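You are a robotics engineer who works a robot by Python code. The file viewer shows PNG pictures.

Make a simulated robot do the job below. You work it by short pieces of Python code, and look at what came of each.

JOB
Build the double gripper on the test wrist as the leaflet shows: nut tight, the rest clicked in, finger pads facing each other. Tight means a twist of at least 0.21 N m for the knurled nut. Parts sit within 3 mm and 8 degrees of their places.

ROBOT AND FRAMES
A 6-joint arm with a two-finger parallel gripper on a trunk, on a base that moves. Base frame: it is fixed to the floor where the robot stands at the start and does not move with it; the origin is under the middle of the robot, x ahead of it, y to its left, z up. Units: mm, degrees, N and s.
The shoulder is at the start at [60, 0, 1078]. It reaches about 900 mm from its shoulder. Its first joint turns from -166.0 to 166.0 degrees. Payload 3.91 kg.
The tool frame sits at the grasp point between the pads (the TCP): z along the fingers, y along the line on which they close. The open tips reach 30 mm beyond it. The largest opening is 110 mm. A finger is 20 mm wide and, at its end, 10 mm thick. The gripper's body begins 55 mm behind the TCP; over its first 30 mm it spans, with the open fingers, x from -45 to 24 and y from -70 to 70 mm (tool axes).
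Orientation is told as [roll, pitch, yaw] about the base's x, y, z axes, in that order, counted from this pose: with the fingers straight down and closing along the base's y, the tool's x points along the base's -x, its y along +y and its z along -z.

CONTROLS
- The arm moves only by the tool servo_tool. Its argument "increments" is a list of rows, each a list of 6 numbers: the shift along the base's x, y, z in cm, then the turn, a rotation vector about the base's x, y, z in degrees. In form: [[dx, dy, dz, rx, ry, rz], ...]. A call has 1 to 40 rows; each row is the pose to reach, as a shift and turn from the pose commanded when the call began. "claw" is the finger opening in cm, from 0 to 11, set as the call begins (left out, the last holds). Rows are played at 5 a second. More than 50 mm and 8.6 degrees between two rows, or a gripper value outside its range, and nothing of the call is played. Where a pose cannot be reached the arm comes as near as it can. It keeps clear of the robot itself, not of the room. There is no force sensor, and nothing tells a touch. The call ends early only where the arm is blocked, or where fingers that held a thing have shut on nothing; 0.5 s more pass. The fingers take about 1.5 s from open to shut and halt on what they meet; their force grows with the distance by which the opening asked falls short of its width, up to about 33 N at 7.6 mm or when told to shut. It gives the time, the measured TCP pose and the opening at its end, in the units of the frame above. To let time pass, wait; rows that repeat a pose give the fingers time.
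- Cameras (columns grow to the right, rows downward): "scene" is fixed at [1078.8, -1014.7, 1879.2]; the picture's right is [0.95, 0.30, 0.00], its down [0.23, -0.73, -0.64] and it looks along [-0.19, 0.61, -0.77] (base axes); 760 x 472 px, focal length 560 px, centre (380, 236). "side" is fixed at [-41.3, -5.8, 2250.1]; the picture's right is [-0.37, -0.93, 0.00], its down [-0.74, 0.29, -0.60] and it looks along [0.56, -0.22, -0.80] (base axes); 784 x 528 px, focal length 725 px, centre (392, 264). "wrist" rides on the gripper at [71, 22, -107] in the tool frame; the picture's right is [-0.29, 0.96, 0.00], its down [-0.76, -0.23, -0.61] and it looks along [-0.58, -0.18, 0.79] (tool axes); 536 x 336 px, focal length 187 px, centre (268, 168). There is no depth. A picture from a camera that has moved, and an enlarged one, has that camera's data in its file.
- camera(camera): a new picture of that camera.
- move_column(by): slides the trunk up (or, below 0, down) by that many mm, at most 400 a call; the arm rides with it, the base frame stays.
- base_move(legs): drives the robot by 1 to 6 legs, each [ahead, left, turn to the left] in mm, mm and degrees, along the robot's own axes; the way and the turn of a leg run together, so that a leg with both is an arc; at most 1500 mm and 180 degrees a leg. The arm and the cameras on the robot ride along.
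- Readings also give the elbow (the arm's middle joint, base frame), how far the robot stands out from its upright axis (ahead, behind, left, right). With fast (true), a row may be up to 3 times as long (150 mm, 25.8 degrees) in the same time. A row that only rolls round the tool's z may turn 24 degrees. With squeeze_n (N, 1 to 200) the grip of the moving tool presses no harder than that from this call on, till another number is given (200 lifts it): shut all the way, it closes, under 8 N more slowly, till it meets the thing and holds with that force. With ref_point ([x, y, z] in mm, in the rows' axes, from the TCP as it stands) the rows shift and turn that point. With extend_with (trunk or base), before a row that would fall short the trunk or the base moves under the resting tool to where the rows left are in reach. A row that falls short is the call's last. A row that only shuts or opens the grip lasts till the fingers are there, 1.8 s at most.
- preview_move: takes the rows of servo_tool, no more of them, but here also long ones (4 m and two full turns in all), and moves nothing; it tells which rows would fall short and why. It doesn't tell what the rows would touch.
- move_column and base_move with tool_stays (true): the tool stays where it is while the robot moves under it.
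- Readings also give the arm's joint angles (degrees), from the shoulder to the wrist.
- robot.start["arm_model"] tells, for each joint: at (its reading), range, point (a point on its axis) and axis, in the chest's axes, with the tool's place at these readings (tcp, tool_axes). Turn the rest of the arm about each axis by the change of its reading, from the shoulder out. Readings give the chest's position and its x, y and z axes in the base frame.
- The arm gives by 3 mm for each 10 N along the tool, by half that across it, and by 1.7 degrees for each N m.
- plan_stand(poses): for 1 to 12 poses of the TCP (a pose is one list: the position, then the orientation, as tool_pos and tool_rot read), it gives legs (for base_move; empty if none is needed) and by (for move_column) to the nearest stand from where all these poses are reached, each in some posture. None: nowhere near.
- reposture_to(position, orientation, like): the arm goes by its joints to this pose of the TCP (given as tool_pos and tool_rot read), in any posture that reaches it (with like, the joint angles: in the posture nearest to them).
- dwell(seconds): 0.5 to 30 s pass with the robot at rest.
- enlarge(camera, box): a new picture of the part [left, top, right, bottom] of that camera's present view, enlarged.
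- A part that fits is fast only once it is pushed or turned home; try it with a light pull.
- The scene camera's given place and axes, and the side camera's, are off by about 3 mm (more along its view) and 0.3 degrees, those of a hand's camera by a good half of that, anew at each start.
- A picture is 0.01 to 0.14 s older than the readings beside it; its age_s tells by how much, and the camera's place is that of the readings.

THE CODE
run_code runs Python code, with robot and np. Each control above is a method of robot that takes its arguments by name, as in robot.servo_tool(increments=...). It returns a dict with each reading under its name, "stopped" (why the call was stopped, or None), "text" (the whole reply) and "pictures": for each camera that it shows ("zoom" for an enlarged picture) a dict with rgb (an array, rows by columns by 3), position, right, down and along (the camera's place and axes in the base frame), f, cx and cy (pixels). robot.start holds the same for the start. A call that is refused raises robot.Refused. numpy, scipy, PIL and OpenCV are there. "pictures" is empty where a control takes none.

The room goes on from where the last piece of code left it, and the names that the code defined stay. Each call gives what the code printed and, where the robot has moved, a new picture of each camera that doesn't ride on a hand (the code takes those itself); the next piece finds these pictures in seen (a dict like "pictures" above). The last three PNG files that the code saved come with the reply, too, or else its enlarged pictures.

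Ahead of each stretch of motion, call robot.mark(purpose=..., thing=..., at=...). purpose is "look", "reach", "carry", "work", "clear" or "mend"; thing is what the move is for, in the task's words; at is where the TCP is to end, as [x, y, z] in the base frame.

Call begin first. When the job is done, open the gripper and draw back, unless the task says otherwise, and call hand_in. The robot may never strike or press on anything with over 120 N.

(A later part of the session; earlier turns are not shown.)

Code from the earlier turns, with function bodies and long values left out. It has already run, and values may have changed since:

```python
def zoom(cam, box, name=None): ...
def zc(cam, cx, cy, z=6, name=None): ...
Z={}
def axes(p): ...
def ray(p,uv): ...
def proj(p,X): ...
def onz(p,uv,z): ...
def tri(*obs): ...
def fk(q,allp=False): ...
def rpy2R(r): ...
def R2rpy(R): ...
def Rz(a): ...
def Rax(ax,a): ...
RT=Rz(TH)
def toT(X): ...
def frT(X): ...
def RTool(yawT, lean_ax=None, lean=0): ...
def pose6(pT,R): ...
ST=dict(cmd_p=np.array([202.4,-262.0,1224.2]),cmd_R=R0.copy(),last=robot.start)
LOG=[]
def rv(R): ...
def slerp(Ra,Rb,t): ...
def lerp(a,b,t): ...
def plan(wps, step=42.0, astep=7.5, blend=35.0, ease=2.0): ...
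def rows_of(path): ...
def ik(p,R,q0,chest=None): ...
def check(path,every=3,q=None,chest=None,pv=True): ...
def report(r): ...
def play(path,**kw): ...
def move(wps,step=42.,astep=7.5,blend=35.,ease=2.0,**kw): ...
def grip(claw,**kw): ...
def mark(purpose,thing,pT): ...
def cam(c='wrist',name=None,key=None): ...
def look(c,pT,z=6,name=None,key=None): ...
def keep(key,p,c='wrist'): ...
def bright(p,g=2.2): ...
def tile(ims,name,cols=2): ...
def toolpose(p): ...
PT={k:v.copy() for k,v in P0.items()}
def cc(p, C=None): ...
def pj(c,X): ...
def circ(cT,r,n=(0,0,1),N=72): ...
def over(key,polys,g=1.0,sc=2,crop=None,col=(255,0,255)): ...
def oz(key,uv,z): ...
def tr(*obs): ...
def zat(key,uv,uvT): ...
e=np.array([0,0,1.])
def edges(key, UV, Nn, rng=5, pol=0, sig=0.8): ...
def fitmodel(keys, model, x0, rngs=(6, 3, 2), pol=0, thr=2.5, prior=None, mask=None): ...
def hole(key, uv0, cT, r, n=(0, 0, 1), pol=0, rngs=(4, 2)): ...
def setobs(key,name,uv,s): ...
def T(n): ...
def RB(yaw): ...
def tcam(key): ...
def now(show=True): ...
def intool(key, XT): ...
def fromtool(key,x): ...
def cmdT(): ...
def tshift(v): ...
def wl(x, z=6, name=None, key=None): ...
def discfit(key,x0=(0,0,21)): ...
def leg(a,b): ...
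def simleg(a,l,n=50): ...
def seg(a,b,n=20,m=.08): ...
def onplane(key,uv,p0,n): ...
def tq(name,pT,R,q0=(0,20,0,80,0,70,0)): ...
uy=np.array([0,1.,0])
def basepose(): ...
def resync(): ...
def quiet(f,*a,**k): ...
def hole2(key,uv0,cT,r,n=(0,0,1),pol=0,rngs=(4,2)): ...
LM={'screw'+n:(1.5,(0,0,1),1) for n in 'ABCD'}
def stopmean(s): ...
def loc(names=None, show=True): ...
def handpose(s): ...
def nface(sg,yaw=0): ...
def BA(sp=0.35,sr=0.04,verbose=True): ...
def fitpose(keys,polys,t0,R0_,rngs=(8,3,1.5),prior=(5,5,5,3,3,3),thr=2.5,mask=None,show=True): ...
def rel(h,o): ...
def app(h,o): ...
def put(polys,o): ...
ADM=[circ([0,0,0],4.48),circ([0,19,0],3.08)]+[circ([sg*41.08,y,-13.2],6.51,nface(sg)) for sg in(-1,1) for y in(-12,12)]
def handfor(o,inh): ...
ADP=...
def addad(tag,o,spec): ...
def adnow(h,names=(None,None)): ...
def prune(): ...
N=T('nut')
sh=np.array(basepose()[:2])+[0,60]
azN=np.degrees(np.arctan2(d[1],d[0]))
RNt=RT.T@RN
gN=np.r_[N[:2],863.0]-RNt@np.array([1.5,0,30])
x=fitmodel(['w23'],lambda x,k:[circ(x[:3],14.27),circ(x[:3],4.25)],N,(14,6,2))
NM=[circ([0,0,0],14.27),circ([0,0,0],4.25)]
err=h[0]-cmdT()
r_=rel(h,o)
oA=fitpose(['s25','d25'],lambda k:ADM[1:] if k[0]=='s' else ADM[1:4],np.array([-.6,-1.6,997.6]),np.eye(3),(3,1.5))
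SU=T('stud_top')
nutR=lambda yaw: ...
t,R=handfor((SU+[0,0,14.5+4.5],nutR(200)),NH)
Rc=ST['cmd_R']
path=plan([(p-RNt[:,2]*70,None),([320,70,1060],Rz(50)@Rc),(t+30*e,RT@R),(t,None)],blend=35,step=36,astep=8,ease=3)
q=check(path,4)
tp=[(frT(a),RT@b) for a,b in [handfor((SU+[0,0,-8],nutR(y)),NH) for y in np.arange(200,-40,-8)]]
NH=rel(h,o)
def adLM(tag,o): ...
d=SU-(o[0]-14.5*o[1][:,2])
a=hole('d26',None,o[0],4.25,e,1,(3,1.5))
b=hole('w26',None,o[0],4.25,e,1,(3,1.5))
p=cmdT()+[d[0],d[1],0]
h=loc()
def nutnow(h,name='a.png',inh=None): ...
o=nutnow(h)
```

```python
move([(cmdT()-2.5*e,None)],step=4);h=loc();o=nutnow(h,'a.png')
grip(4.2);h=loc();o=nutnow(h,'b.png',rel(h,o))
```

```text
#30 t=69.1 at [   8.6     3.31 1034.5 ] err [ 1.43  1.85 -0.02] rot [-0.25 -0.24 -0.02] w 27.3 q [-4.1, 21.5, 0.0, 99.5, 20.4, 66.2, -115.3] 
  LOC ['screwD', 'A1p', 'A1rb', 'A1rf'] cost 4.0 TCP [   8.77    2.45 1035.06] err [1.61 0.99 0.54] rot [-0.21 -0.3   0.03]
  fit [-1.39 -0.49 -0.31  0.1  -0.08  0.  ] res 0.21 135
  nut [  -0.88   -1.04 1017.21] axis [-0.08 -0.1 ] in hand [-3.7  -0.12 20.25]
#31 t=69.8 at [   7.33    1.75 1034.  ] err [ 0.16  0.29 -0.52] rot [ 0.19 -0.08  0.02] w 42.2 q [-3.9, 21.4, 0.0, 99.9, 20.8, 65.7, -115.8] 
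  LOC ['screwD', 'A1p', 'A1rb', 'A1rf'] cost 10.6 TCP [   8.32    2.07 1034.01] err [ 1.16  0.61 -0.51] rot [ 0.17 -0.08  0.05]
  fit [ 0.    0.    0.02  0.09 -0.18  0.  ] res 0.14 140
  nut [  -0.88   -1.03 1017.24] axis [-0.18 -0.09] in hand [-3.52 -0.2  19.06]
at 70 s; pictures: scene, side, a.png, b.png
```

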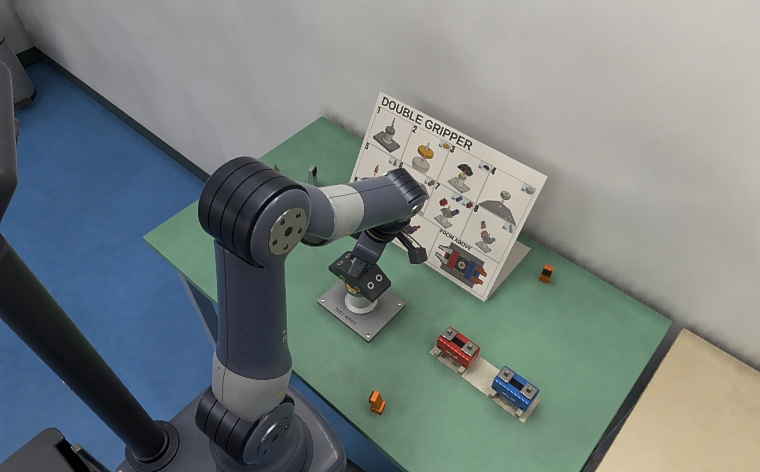

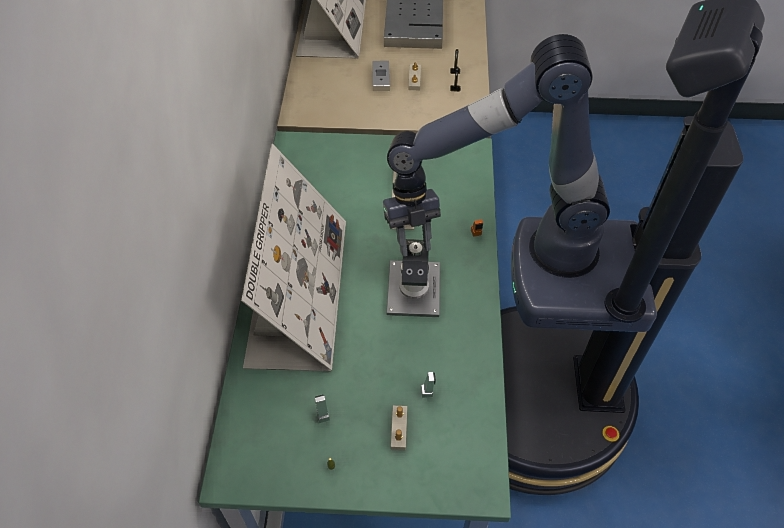

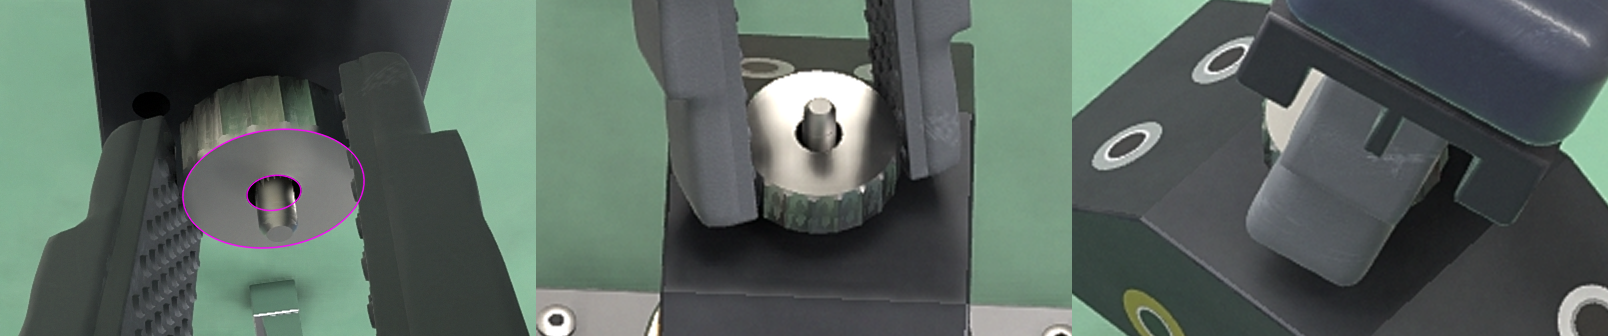

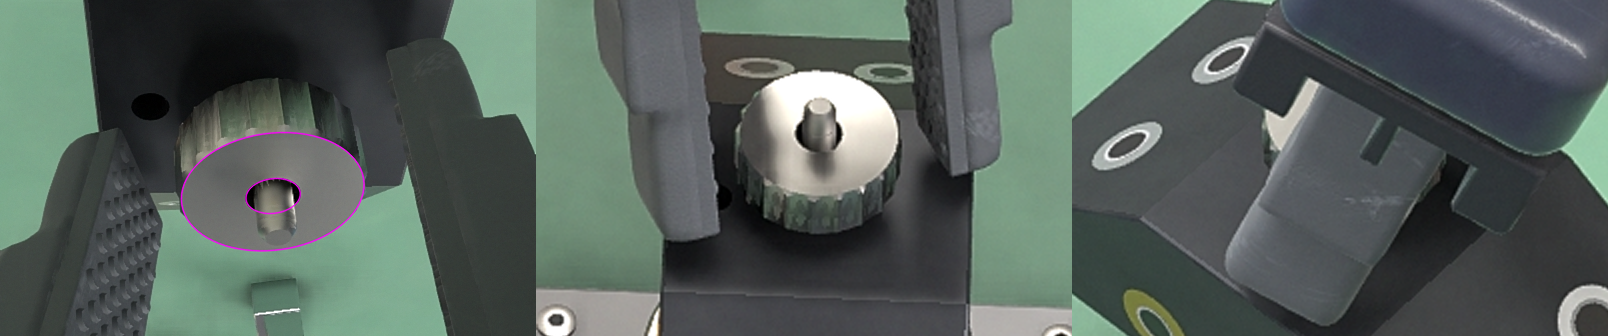

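```python
AX=np.array([-0.7,-1.02,0])
mark('work','knurled nut',[AX[0],AX[1],1030])
path=plan([(AX+[-.4,0,1034.5],RTool(268))],astep=8.3);check(path,3)
play(path);h=loc();o=nutnow(h,'a.png',rel(h,o))
```

```text
0 [   7.    1. 1035.] [  -5.   21.  100.   20.   66. -117.] 
3 [   4.    1. 1035.] [  -8.   21.   99.   14.   66. -131.] 
6 [   2.   -0. 1035.] [ -12.   20.   99.    7.   64. -146.] 
9 [  -1.   -1. 1035.] [ -16.   19.  101.    1.   61. -160.] 
10 [  -1.   -1. 1034.] [ -16.   18.  101.    0.   60. -162.] 
every row is in reach
#32 t=72.4 at [  -1.17   -2.28 1033.6 ] err [-0.07 -1.26 -0.9 ] rot [ 0.09 -0.2  -0.15] w 42.2 q [-16.0, 18.5, 0.0, 101.5, -0.2, 60.0, -161.8] 
  LOC ['screwB', 'screwD', 'A1p', 'A1rb', 'A1lb'] cost 8.5 TCP [  -0.45   -1.09 1033.17] err [ 0.65 -0.07 -1.33] rot [ 0.08 -0.21 -0.15]
  fit [ 0.29 -0.18 -0.16  0.15  0.12 -0.  ] res 0.18 143
  nut [  -0.59   -1.21 1017.08] axis [ 0.12 -0.15] in hand [-0.15 -0.19 16.09]
at 72 s; pictures: scene, side, a.png
```

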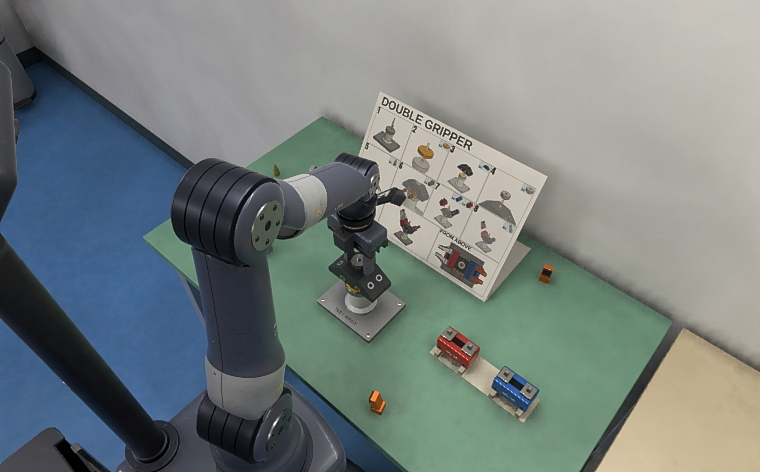

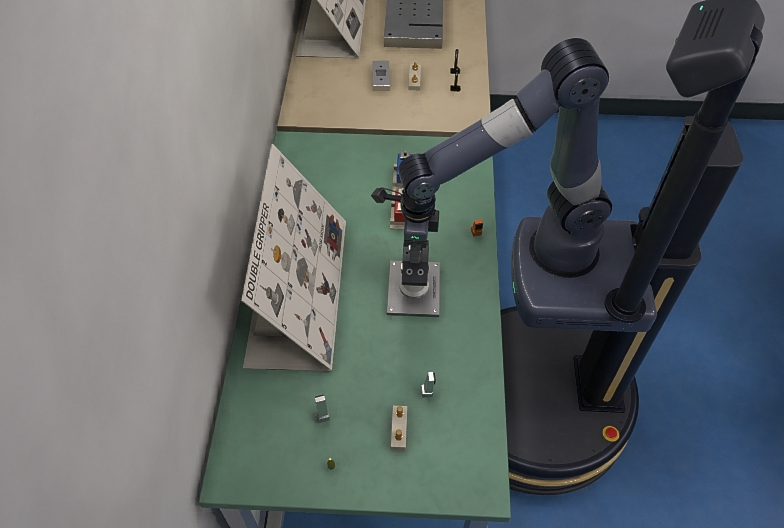

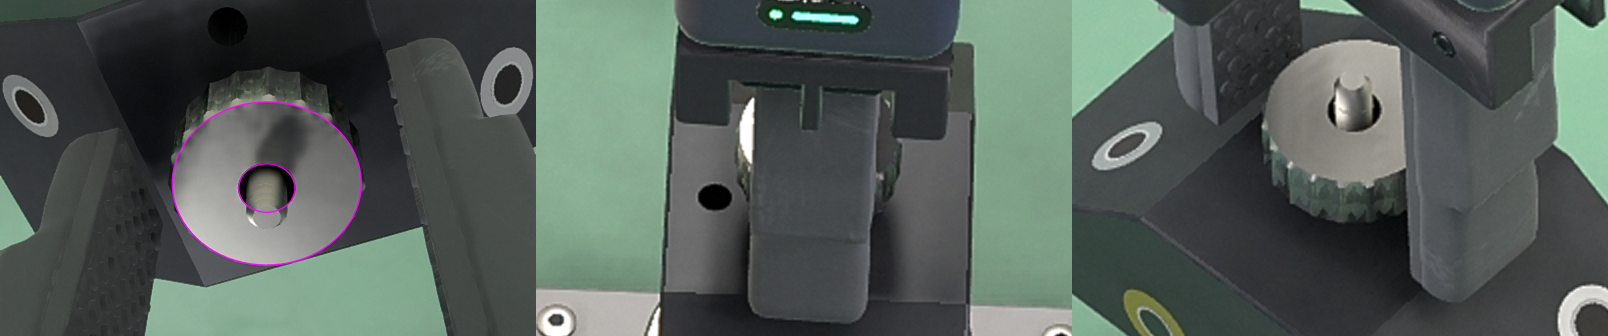

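```python
def roll(deg,dz=0.,astep=22.,**kw):
    n=1
    while True:
        k=np.arange(n);v=np.minimum(1,np.minimum(k+1,n-k)/3.)
        if v.sum()*astep>=abs(deg): break
        n+=1
    fr=np.cumsum(v)/v.sum()
    try: r=robot.servo_tool(increments=[[0,0,float(dz*f/10),0,0,float(deg*f)] for f in fr],**kw)
    except robot.Refused as ex:
        print('refused',ex);r=robot.servo_tool(increments=[[0,0,float(dz/10),0,0,float(deg*f)] for f in fr],**kw)
    ST['cmd_p']=ST['cmd_p']+dz*e;ST['cmd_R']=Rz(deg)@ST['cmd_R'];report(r)
    if r['stopped']: print(r['text']);raise RuntimeError('stopped')
NH=rel(h,o)
grip(0,squeeze_n=18);h=loc();o=nutnow(h,'a.png')
roll(-324,-1.6);h=loc();o=nutnow(h,'b.png')
```

```text
#33 t=73.6 at [  -1.39   -2.27 1033.7 ] err [-0.29 -1.25 -0.8 ] rot [-0.01 -0.3  -0.15] w 29.2 q [-16.1, 18.6, 0.0, 101.4, -0.3, 60.2, -161.6] 
  LOC ['screwB', 'screwD', 'A1p', 'A1rb', 'A1rf', 'A1lb'] cost 9.3 TCP [  -0.58   -1.06 1033.35] err [ 0.52 -0.04 -1.15] rot [-0.07 -0.31 -0.13]
  fit [ 0.08 -0.04 -0.15  0.22  0.25  0.  ] res 0.23 144
  nut [  -0.61   -1.26 1017.11] axis [ 0.25 -0.22] in hand [-0.18 -0.11 16.24]
#34 t=77.4 at [  -0.62   -0.82 1033.2 ] err [0.48 0.2  0.3 ] rot [ 0.17 -0.25 -0.25] w 29.2 q [-15.9, 18.5, 0.0, 101.7, -0.2, 59.7, 162.3] 
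  LOC ['screwB', 'screwD', 'A1p', 'A1rb', 'A1lb', 'A1lf'] cost 16.9 TCP [  -0.5    -1.05 1032.29] err [ 0.6  -0.03 -0.61] rot [ 0.15 -0.17 -0.13]
  fit [ 0.07 -0.02 -0.2   0.06  0.07  0.  ] res 0.27 150
  nut [  -0.46   -1.25 1015.99] axis [ 0.07 -0.06] in hand [-0.2  -0.14 16.29]
at 77 s; pictures: scene, side, a.png, b.png
```

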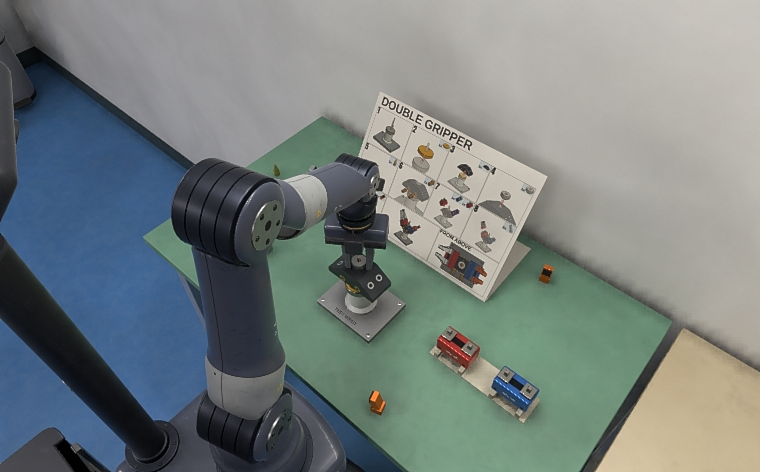

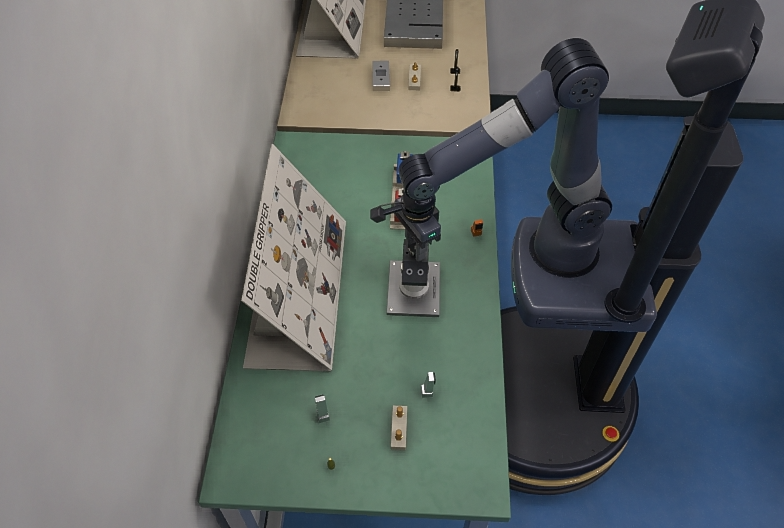

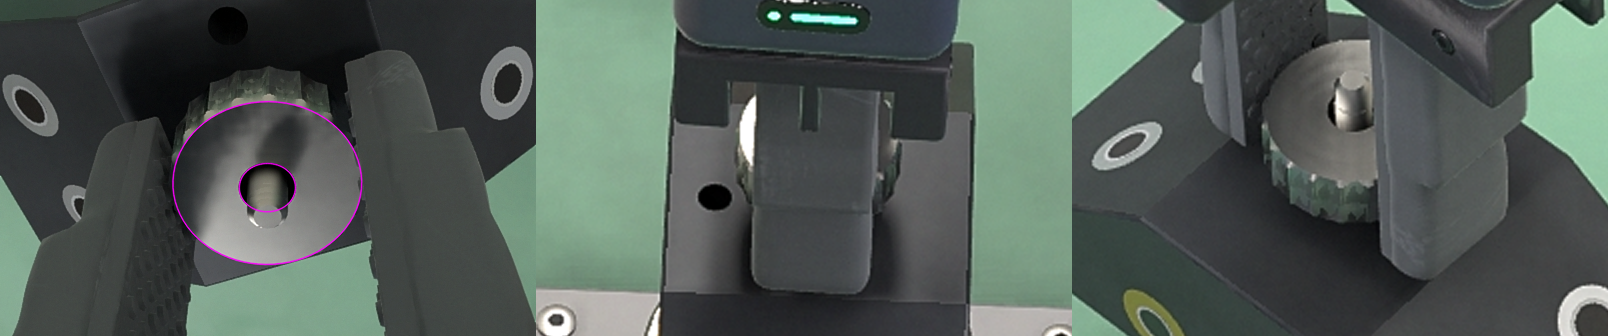

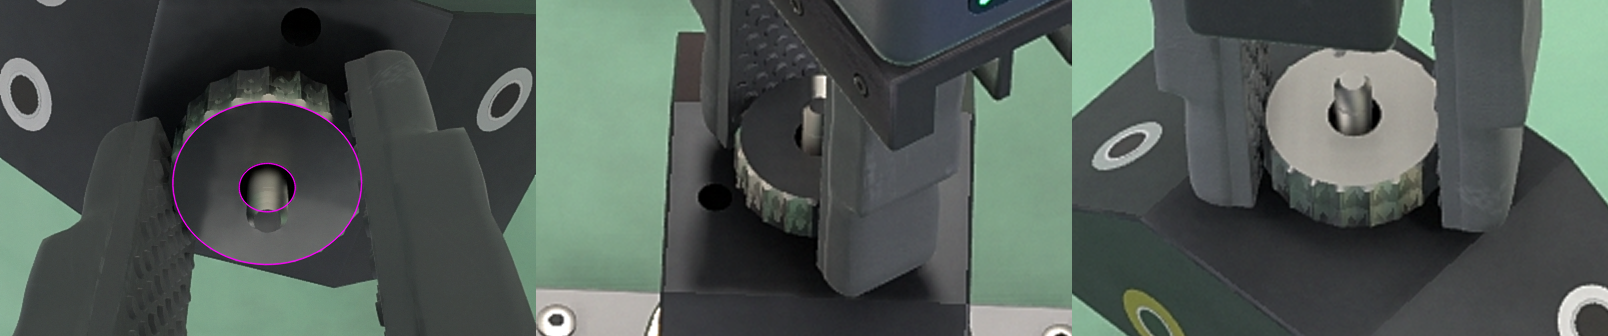

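```python
def stroke(deg=324,up=0.,name='a.png'):
    grip(3.8);roll(deg,up);grip(0,squeeze_n=18);roll(-deg,-1.25*deg/360);h=loc();return h,nutnow(h,name)
z0=o[0][2]
for i,nm in enumerate(('a.png','b.png')):
    h,o=stroke(324,1.2 if i==0 else 0,nm);print('advance',z0-o[0][2])
    if z0-o[0][2]<.9: break
    z0=o[0][2]
```

```text
#35 t=77.9 at [  -0.64   -1.27 1032.8 ] err [ 0.46 -0.25 -0.1 ] rot [ 0.17 -0.25 -0.25] w 38.0 q [-16.0, 18.5, 0.0, 101.8, -0.2, 59.6, 162.4] 
#36 t=81.9 at [  -0.41   -1.28 1034.4 ] err [ 0.69 -0.26  0.3 ] rot [ 0.1  -0.1   0.05] w 38.0 q [-15.9, 18.4, 0.0, 101.4, -0.1, 60.1, -162.1] 
#37 t=83.1 at [  -0.46   -1.41 1034.  ] err [ 0.64 -0.39 -0.1 ] rot [-0.01 -0.2   0.05] w 28.9 q [-15.9, 18.5, 0.0, 101.4, -0.1, 60.2, -162.1] 
#38 t=86.9 at [  -0.43   -1.73 1032.3 ] err [ 0.67 -0.71 -0.68] rot [ 0.17 -0.25  0.05] w 28.9 q [-16.0, 18.6, 0.0, 101.5, -0.2, 59.9, 162.1] 
  LOC ['screwB', 'screwD', 'A1p', 'A1rb', 'A1lb', 'A1lf'] cost 11.6 TCP [  -0.51   -1.1  1032.4 ] err [ 0.59 -0.08 -0.58] rot [ 0.02 -0.26  0.04]
  fit [ 0.1  -0.07 -1.66 -0.   -0.02  0.  ] res 0.25 147
  nut [  -0.4    -1.39 1014.65] axis [-0.02  0.  ] in hand [-0.26 -0.15 17.75]
advance 1.3448063307653229
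#39 t=87.5 at [  -0.97   -1.75 1031.8 ] err [ 0.13 -0.73 -1.18] rot [ 0.08 -0.3   0.05] w 37.9 q [-16.1, 18.7, 0.0, 101.5, -0.3, 59.9, 162.2] 
#40 t=91.4 at [  -0.03   -1.66 1032.6 ] err [ 1.07 -0.64 -0.38] rot [-0.2  -0.09  0.15] w 37.9 q [-15.9, 18.6, 0.0, 101.5, -0.1, 60.1, -162.3] 
#41 t=92.5 at [  -0.47   -1.64 1032.  ] err [ 0.63 -0.62 -0.98] rot [ 0.1  -0.   -0.15] w 27.2 q [-15.9, 18.5, 0.0, 101.7, -0.1, 59.7, -161.9] 
#42 t=96.3 at [   0.33   -0.73 1032.2 ] err [1.43 0.29 0.35] rot [ 0.11  0.19 -0.15] w 27.2 q [-15.8, 18.6, 0.0, 101.8, 0.1, 59.4, 161.8] 
  LOC ['screwB', 'screwD', 'A1p', 'A1rb', 'A1lb', 'A1lf'] cost 7.5 TCP [  -0.38   -0.95 1031.11] err [ 0.72  0.07 -0.74] rot [ 0.13  0.14 -0.08]
  fit [ 0.12 -0.14 -1.35  0.09  0.    0.  ] res 0.24 133
  nut [  -0.38   -1.29 1013.67] axis [ 0.   -0.09] in hand [-0.34 -0.17 17.44]
advance 0.9844399254708378
at 96 s; pictures: scene, side, a.png, b.png
```

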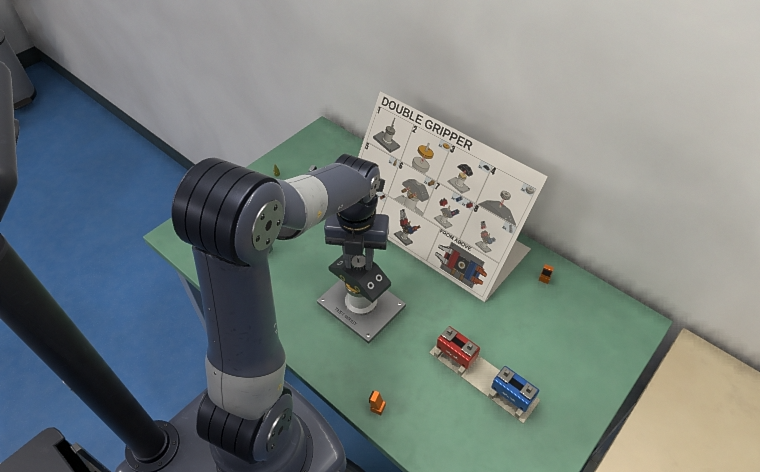

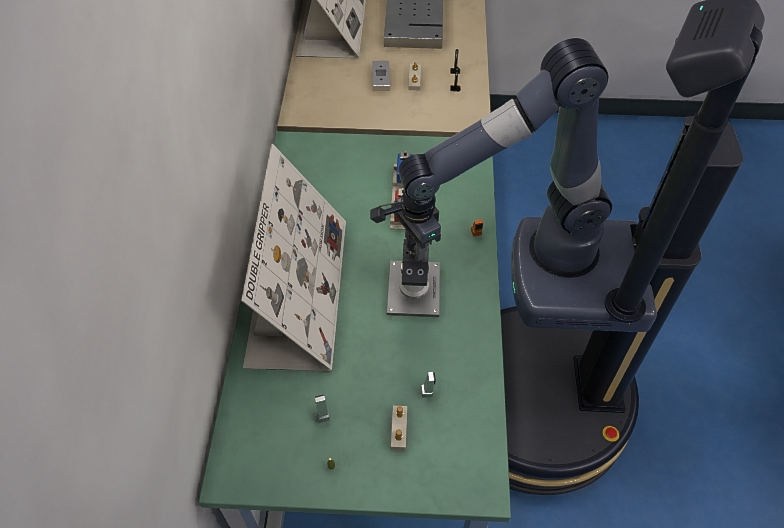

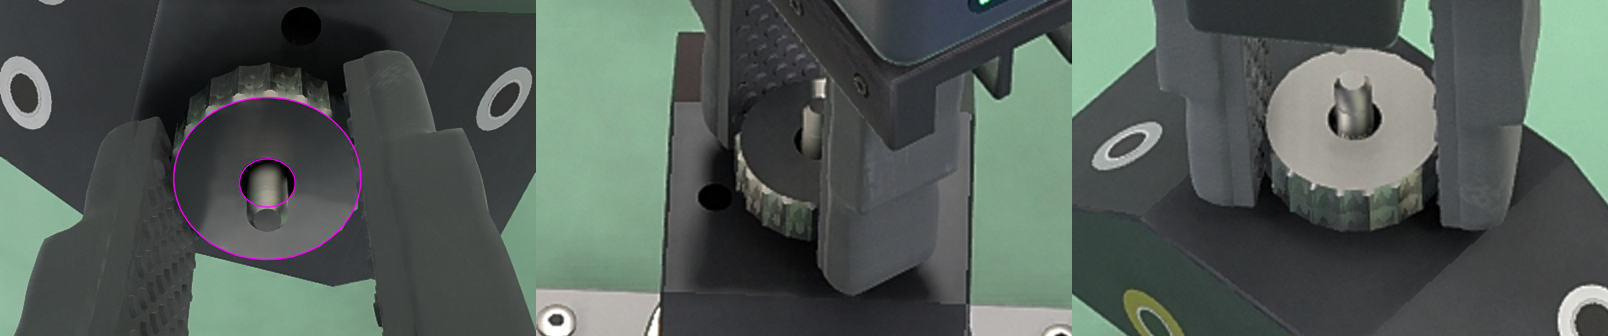

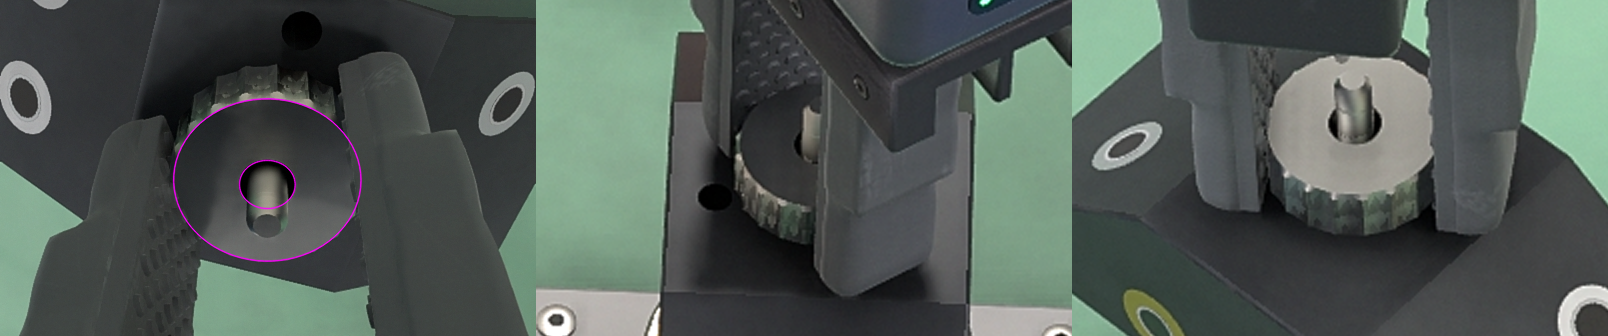

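```python
NH=rel(h,o)
h,o=stroke(315,0,'a.png')
def nutz():
    look('scene',[0,0,1010],6,None,'sN')
    x=fitmodel(['sN'],lambda x,k:[circ([AX[0]+x[1]*.7,AX[1]+x[1]*.7,x[0]],14.27)],[o[0][2],0],(3,1.5,1));print('  scene z',x)
nutz()
```

```text
#43 t=96.9 at [  -1.32   -1.47 1032.  ] err [-0.22 -0.45  0.15] rot [ 0.03  0.14 -0.25] w 38.1 q [-15.9, 18.6, 0.0, 101.8, 0.1, 59.5, 162.0] 
#44 t=100.8 at [  -1.23   -1.65 1032.  ] err [-0.13 -0.63  0.15] rot [-0.14 -0.18 -0.05] w 38.1 q [-15.9, 18.7, 0.0, 101.6, 0.1, 59.8, -153.1] 
#45 t=101.9 at [  -0.96   -1.53 1032.1 ] err [ 0.14 -0.51  0.25] rot [-0.   -0.   -0.05] w 27.2 q [-15.9, 18.6, 0.0, 101.7, 0.0, 59.6, -153.1] 
#46 t=105.7 at [  -0.75   -1.76 1030.3 ] err [ 0.35 -0.74 -0.46] rot [-0.   -0.   -0.15] w 27.2 q [-15.8, 18.8, 0.0, 101.8, 0.0, 59.4, 161.8] 
  LOC ['screwB', 'screwD', 'A1p', 'A1rb', 'A1lb', 'A1lf'] cost 11.5 TCP [  -0.26   -1.18 1030.16] err [ 0.84 -0.16 -0.6 ] rot [-0.    0.03 -0.01]
  fit [-0.2   0.32 -0.03  0.2   0.12  0.  ] res 0.24 131
  nut [  -0.42   -1.24 1012.68] axis [ 0.12 -0.2 ] in hand [ 0.04 -0.16 17.48]
  scene z (array([1013.  ,    0.19]), 0.22754946295500744, 62)
at 106 s; pictures: scene, side, a.png
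```

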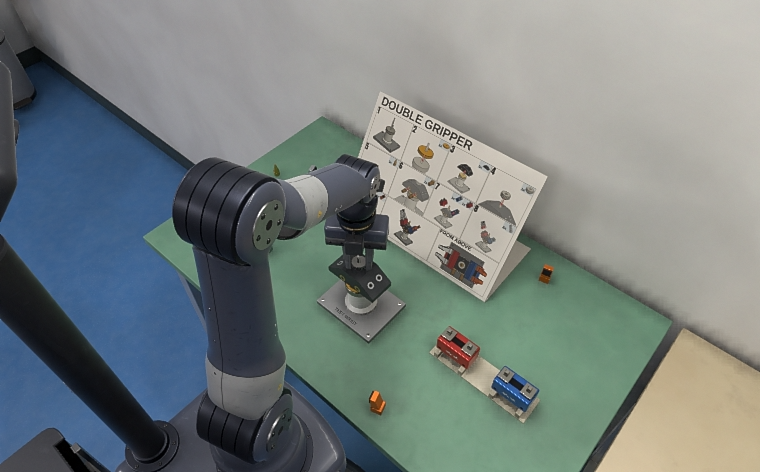

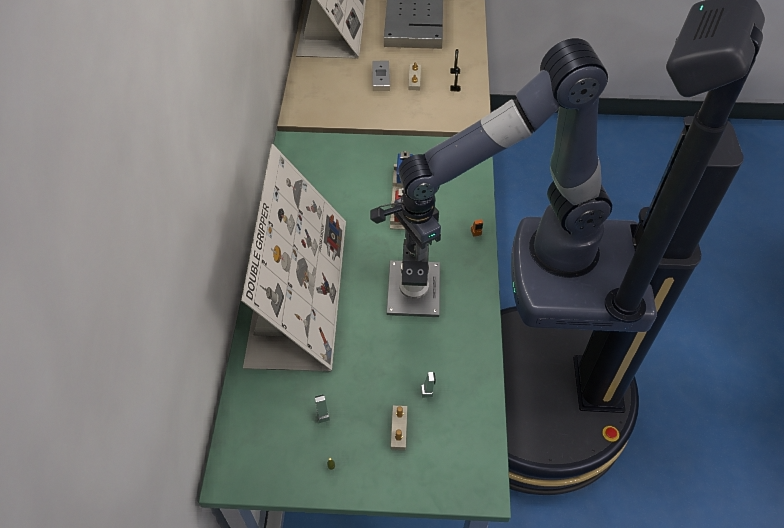

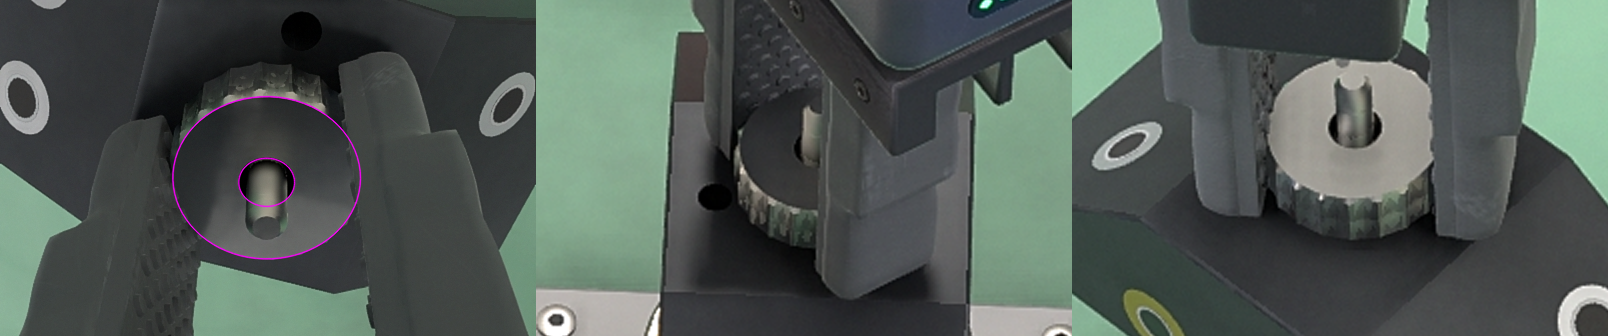

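```python
def lag(h): return rv(h[1]@(RT.T@ST['cmd_R']).T)[2]
grip(3.8);roll(315,0);grip(0,squeeze_n=18);h=loc();wl([0,0,22],6,None,'k0');ims=[bright(Z['k0'],1.5)]
tot=0
for a in(120,40,40,40,40,35):
    roll(-a,-1.25*a/360,astep=18);tot+=a;h=loc();print(tot,'lag',lag(h),'w',ST['last']['gripper_width'])
    ims.append(bright(wl([0,0,22],6,None,'k%d'%tot),1.5))
    if lag(h)>.45 or ST['last']['gripper_width']>27.7: break
tile(ims,'b.png',3);o=nutnow(h,'a.png')
```

```text
#47 t=106.3 at [  -1.96    1.2  1030.6 ] err [-0.86  2.22 -0.16] rot [-0.   -0.   -0.15] w 38.2 q [-15.9, 18.9, 0.0, 101.7, 0.0, 59.4, 162.0] 
#48 t=110.1 at [  -0.82   -1.35 1030.5 ] err [ 0.28 -0.33 -0.26] rot [-0.17 -0.37  0.05] w 38.2 q [-16.1, 18.8, 0.0, 101.8, -0.3, 59.5, -152.9] 
#49 t=111.0 at [  -1.11   -0.94 1030.5 ] err [-0.01  0.08 -0.26] rot [ 0.28 -0.16 -0.05] w 27.4 q [-16.0, 18.7, 0.0, 102.0, -0.2, 59.1, -152.9] 
  LOC ['screwB', 'screwD', 'A1p', 'A1rb', 'A1rf'] cost 11.4 TCP [  -0.48   -1.06 1030.06] err [ 0.62 -0.04 -0.69] rot [ 0.24 -0.11 -0.06]
#50 t=113.2 at [  -1.19   -0.53 1030.1 ] err [-0.09  0.49 -0.24] rot [-0.06 -0.22  0.05] w 27.3 q [-15.9, 18.9, 0.0, 101.7, -0.1, 59.5, -33.0] 
  LOC ['screwA', 'screwC', 'A1rb', 'A1rf'] cost 2.2 TCP [  -0.7    -1.17 1029.94] err [ 0.4  -0.15 -0.4 ] rot [-0.07 -0.15  0.07]
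120 lag 0.06626157788290508 w 27.3
#51 t=114.5 at [  -1.19   -0.53 1029.1 ] err [-0.09  0.49 -1.1 ] rot [-0.18 -0.13  0.25] w 27.3 q [-15.8, 18.9, 0.0, 101.7, 0.0, 59.5, 6.8] 
  LOC ['screwA', 'screwC', 'A1rb', 'A1rf', 'A1lb', 'A1lf'] cost 3.0 TCP [  -0.59   -1.08 1029.48] err [ 0.51 -0.06 -0.72] rot [-0.17 -0.04  0.12]
160 lag 0.11804618857228207 w 27.3
#52 t=116.3 at [  -1.38   -0.84 1029.1 ] err [-0.28  0.18 -0.96] rot [ 0.    0.   -0.35] w 28.4 q [-15.9, 18.8, 0.0, 101.8, 0.0, 59.3, 47.3] 
  LOC ['screwA', 'screwC', 'screwD', 'A1lb', 'A1lf'] cost 2.1 TCP [  -0.83   -1.32 1029.53] err [ 0.27 -0.3  -0.53] rot [ 0.01 -0.02 -0.39]
200 lag -0.39478410289505134 w 28.4
  fit [ 0.11  0.25  0.15  0.35 -0.11  0.  ] res 0.19 145
  nut [  -0.38   -0.87 1012.24] axis [-0.11 -0.35] in hand [-0.61 -0.14 17.29]
at 116 s; pictures: scene, side, b.png, a.png
```

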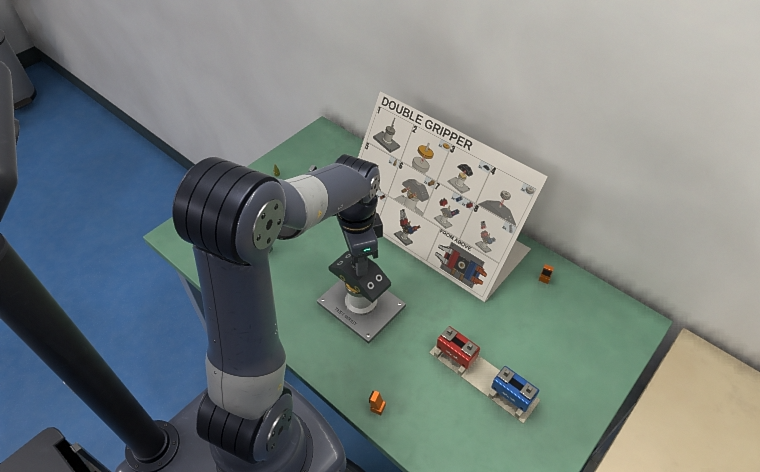

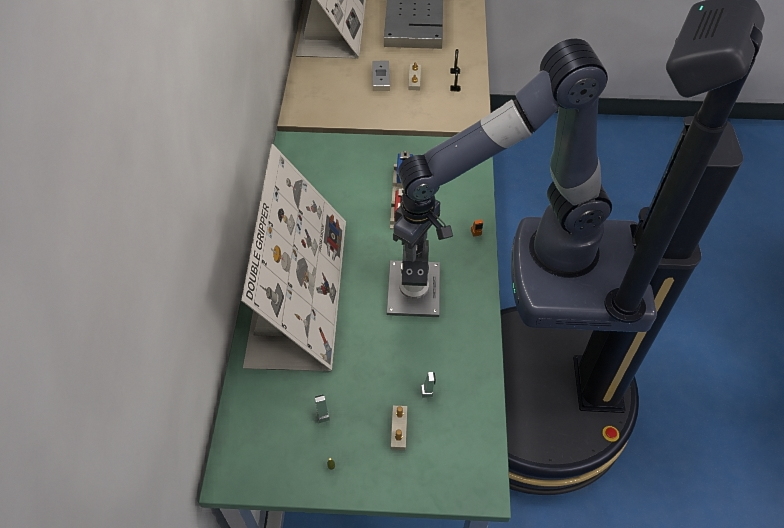

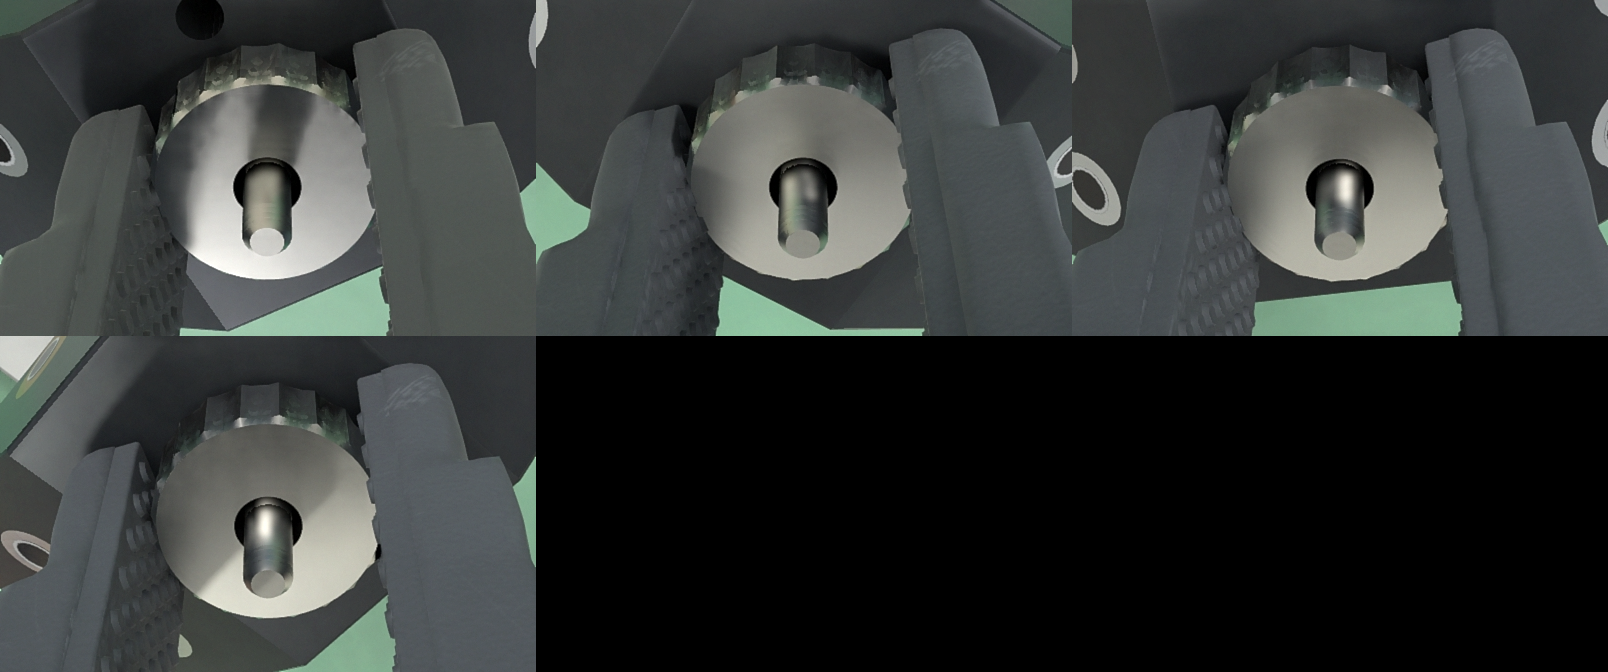

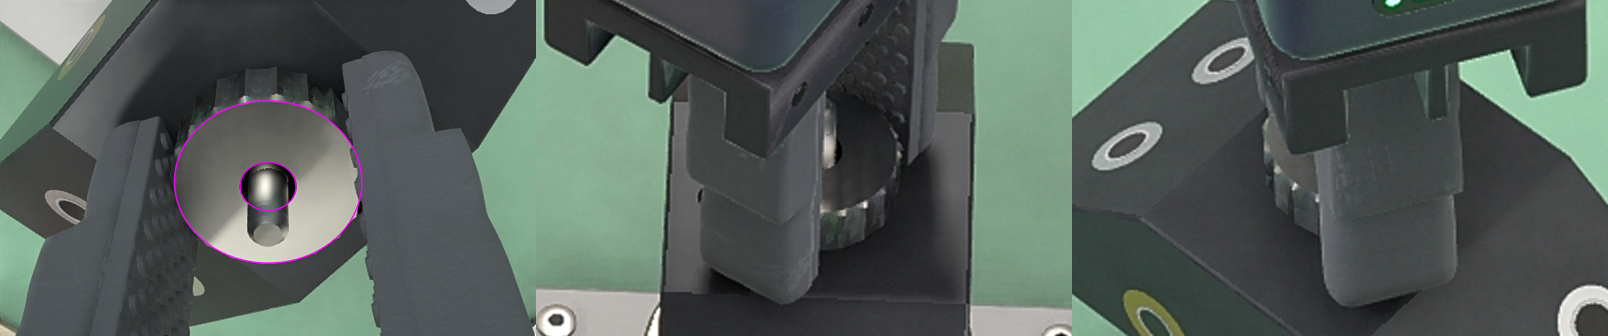

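```python
ims=[bright(Z['k160'],1.5),bright(Z['k200'],1.5)]
roll(-11,0,astep=6,claw=0,squeeze_n=28);h=loc();print('lag',lag(h),'Nm',lag(h)/1.7)
ims.append(bright(wl([0,0,22],6,None,'k211'),1.5));tile(ims,'a.png',3)
```

```text
#53 t=117.4 at [  -1.77   -0.69 1030.4 ] err [-0.67  0.33  0.34] rot [-0.07 -0.07  0.55] w 27.3 q [-15.9, 18.9, 0.0, 101.8, 0.0, 59.3, 57.4] 
  LOC ['screwA', 'screwC', 'screwD', 'A1lb', 'A1lf'] cost 6.7 TCP [  -1.32   -1.71 1029.53] err [-0.22 -0.69 -0.54] rot [-0.03 -0.04  0.56]
lag 0.5559882200148863 Nm 0.32705189412640373
at 117 s; pictures: scene, side, a.png
```

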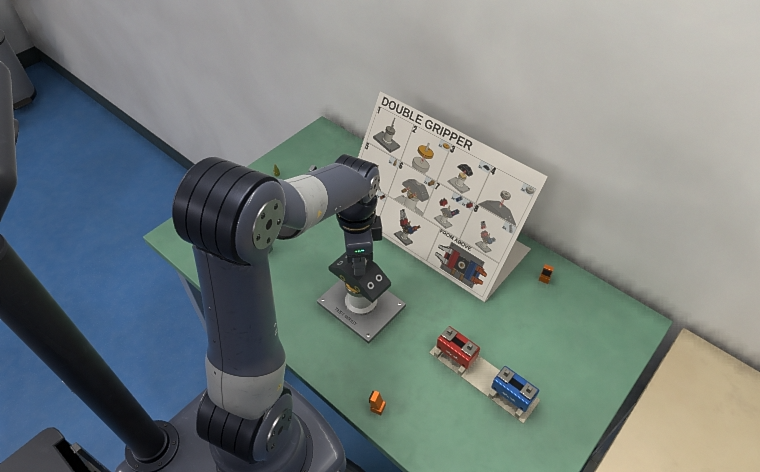

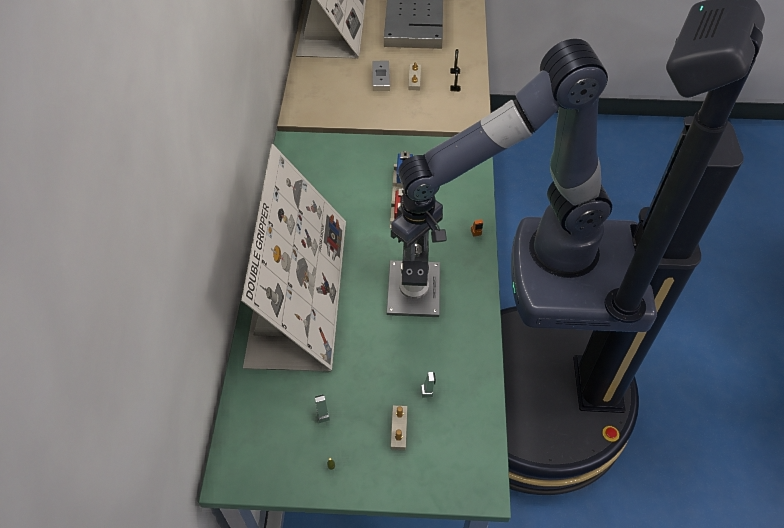

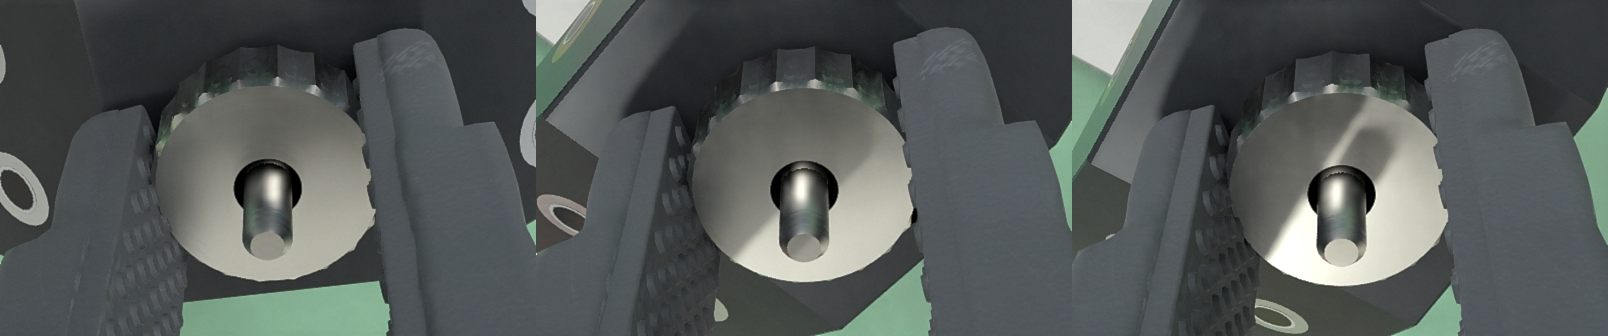

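```python
roll(-3,0,astep=6);h=loc();print('lag',lag(h),'Nm',lag(h)/1.7)
ims.append(bright(wl([0,0,22],6,None,'k214'),1.5));tile(ims[1:],'a.png',3)
Nz=T('noz_tip');print(Nz)
look('wrist',Nz,6,None,'w54_noz')
M=[circ(Nz,2.07),circ(Nz-22*e,7.3),circ(Nz-26*e,7.3),circ(Nz-36*e,7.3)]
tile([over('s_d',[],1.5,5,(135,160,225,255)),over('s_d',M,1.5,5,(135,160,225,255)),over('d_d',M,1.5,5,(545,420,635,515))],'b.png',3)
```

```text
#54 t=118.1 at [  -1.63   -0.51 1030.4 ] err [-0.53  0.51  0.34] rot [-0.14 -0.    0.85] w 27.4 q [-15.9, 18.9, 0.0, 101.8, 0.1, 59.4, 60.0] 
  LOC ['screwA', 'screwC', 'screwD', 'A1rb', 'A1lb', 'A1lf'] cost 8.2 TCP [  -1.24   -1.54 1029.43] err [-0.14 -0.52 -0.63] rot [-0.11  0.02  0.82]
lag 0.8219353490445486 Nm 0.48349138179091095
[-434.94  148.84  894.98]
at 118 s; pictures: scene, side, a.png, b.png
```

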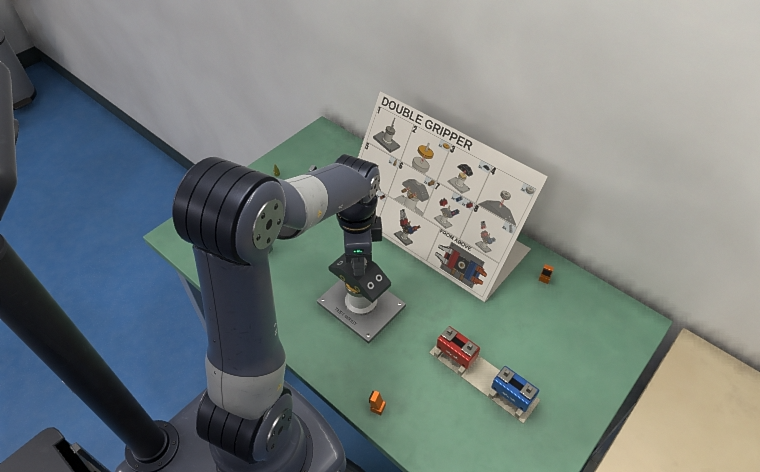

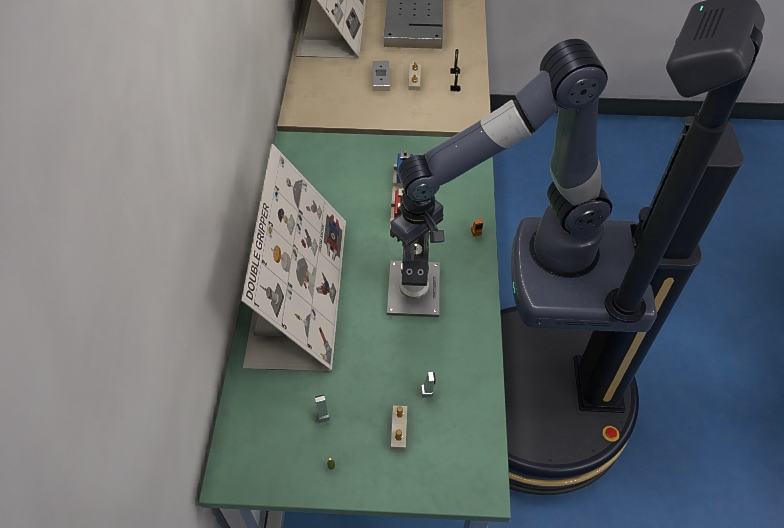

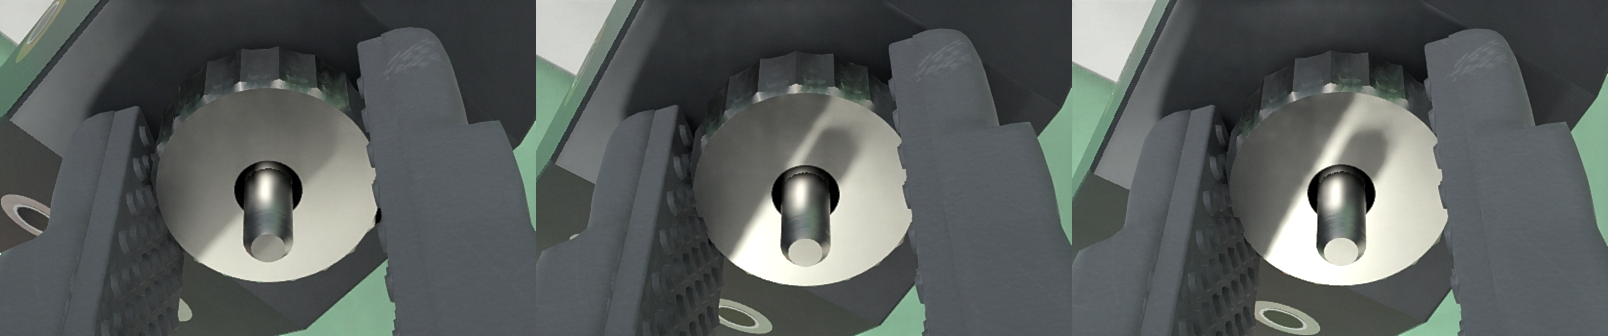

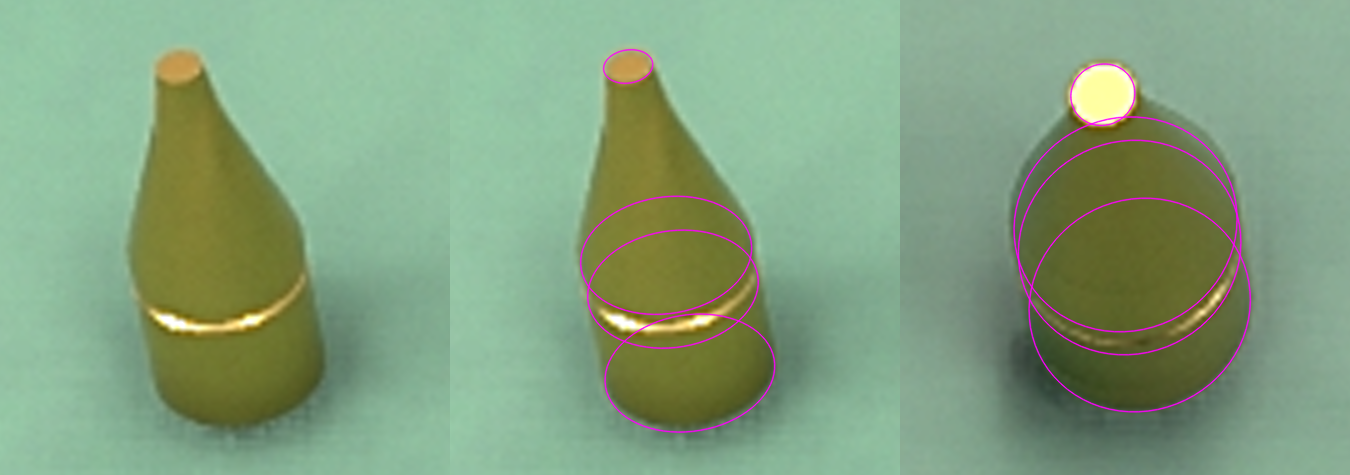

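```python
mark('clear','knurled nut',[0,-1,1075])
grip(3.8)
d=Nz[:2]-sh;azZ=np.degrees(np.arctan2(d[1],d[0]))
RZ=RTool(azZ,Rz(azZ)@uy,-14);RZt=RT.T@RZ
gZ=np.r_[Nz[:2],863.0]-RZt@np.array([1.4,0,30]);print(azZ,gZ,(gZ+RZt@np.array([10,0,30]))[2])
mark('reach','brass nozzle',gZ)
p=cmdT()
path=plan([([p[0],p[1],1090],None),([-200,60,1065],slerp(ST['cmd_R'],RZ,.5)),(gZ-RZt[:,2]*115,RZ),(gZ-RZt[:,2]*25,None)],blend=35);check(path,4)
play(path,claw=3.4) if False else play(path);h=loc()
look('wrist',Nz-15*e,6,'a.png','w56');look('side',Nz,6,None,'d56')
look('scene',[0,0,990],6,'b.png','s56');look('side',[0,0,990],6,'c.png','d56')
```

```text
#55 t=118.9 at [  -0.9    -0.19 1030.4 ] err [0.2  0.83 0.34] rot [-0.21 -0.07 -0.25] w 38.2 q [-15.8, 19.0, 0.0, 101.7, 0.1, 59.5, 61.1] 
136.83020019955717 [-430.64  144.8   892.45] 860.9194716978428
0 [  -1.   -1. 1043.] [-16.  18. 101.   0.  62.  61.] 
4 [ -90.   26. 1079.] [-27.  21.  89.  -1.  67.  52.] 
8 [-215.   65. 1060.] [-38.  34.  73.  -2.  64.  35.] 
12 [-345.  105. 1023.] [-45.  53.  49.  -1.  66.  13.] 
16 [-424.  138.  930.] [-47.  73.  26.  -0.  67.   0.] 
17 [-426.  141.  917.] [-47.  75.  25.  -0.  66.   0.] 
every row is in reach
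#56 t=123.5 at [-425.33  140.81  917.9 ] err [0.9  0.14 1.2 ] rot [-0.07 -0.21 -0.1 ] w 38.2 q [-46.9, 74.2, 0.0, 25.8, -0.2, 66.1, 0.3] 
  LOC [] cost 0.0 TCP [-425.12  140.37  917.71] err [ 1.11 -0.3   1.01] rot [-0.04 -0.25 -0.18]
at 124 s; pictures: scene, side, a.png, b.png, c.png
```

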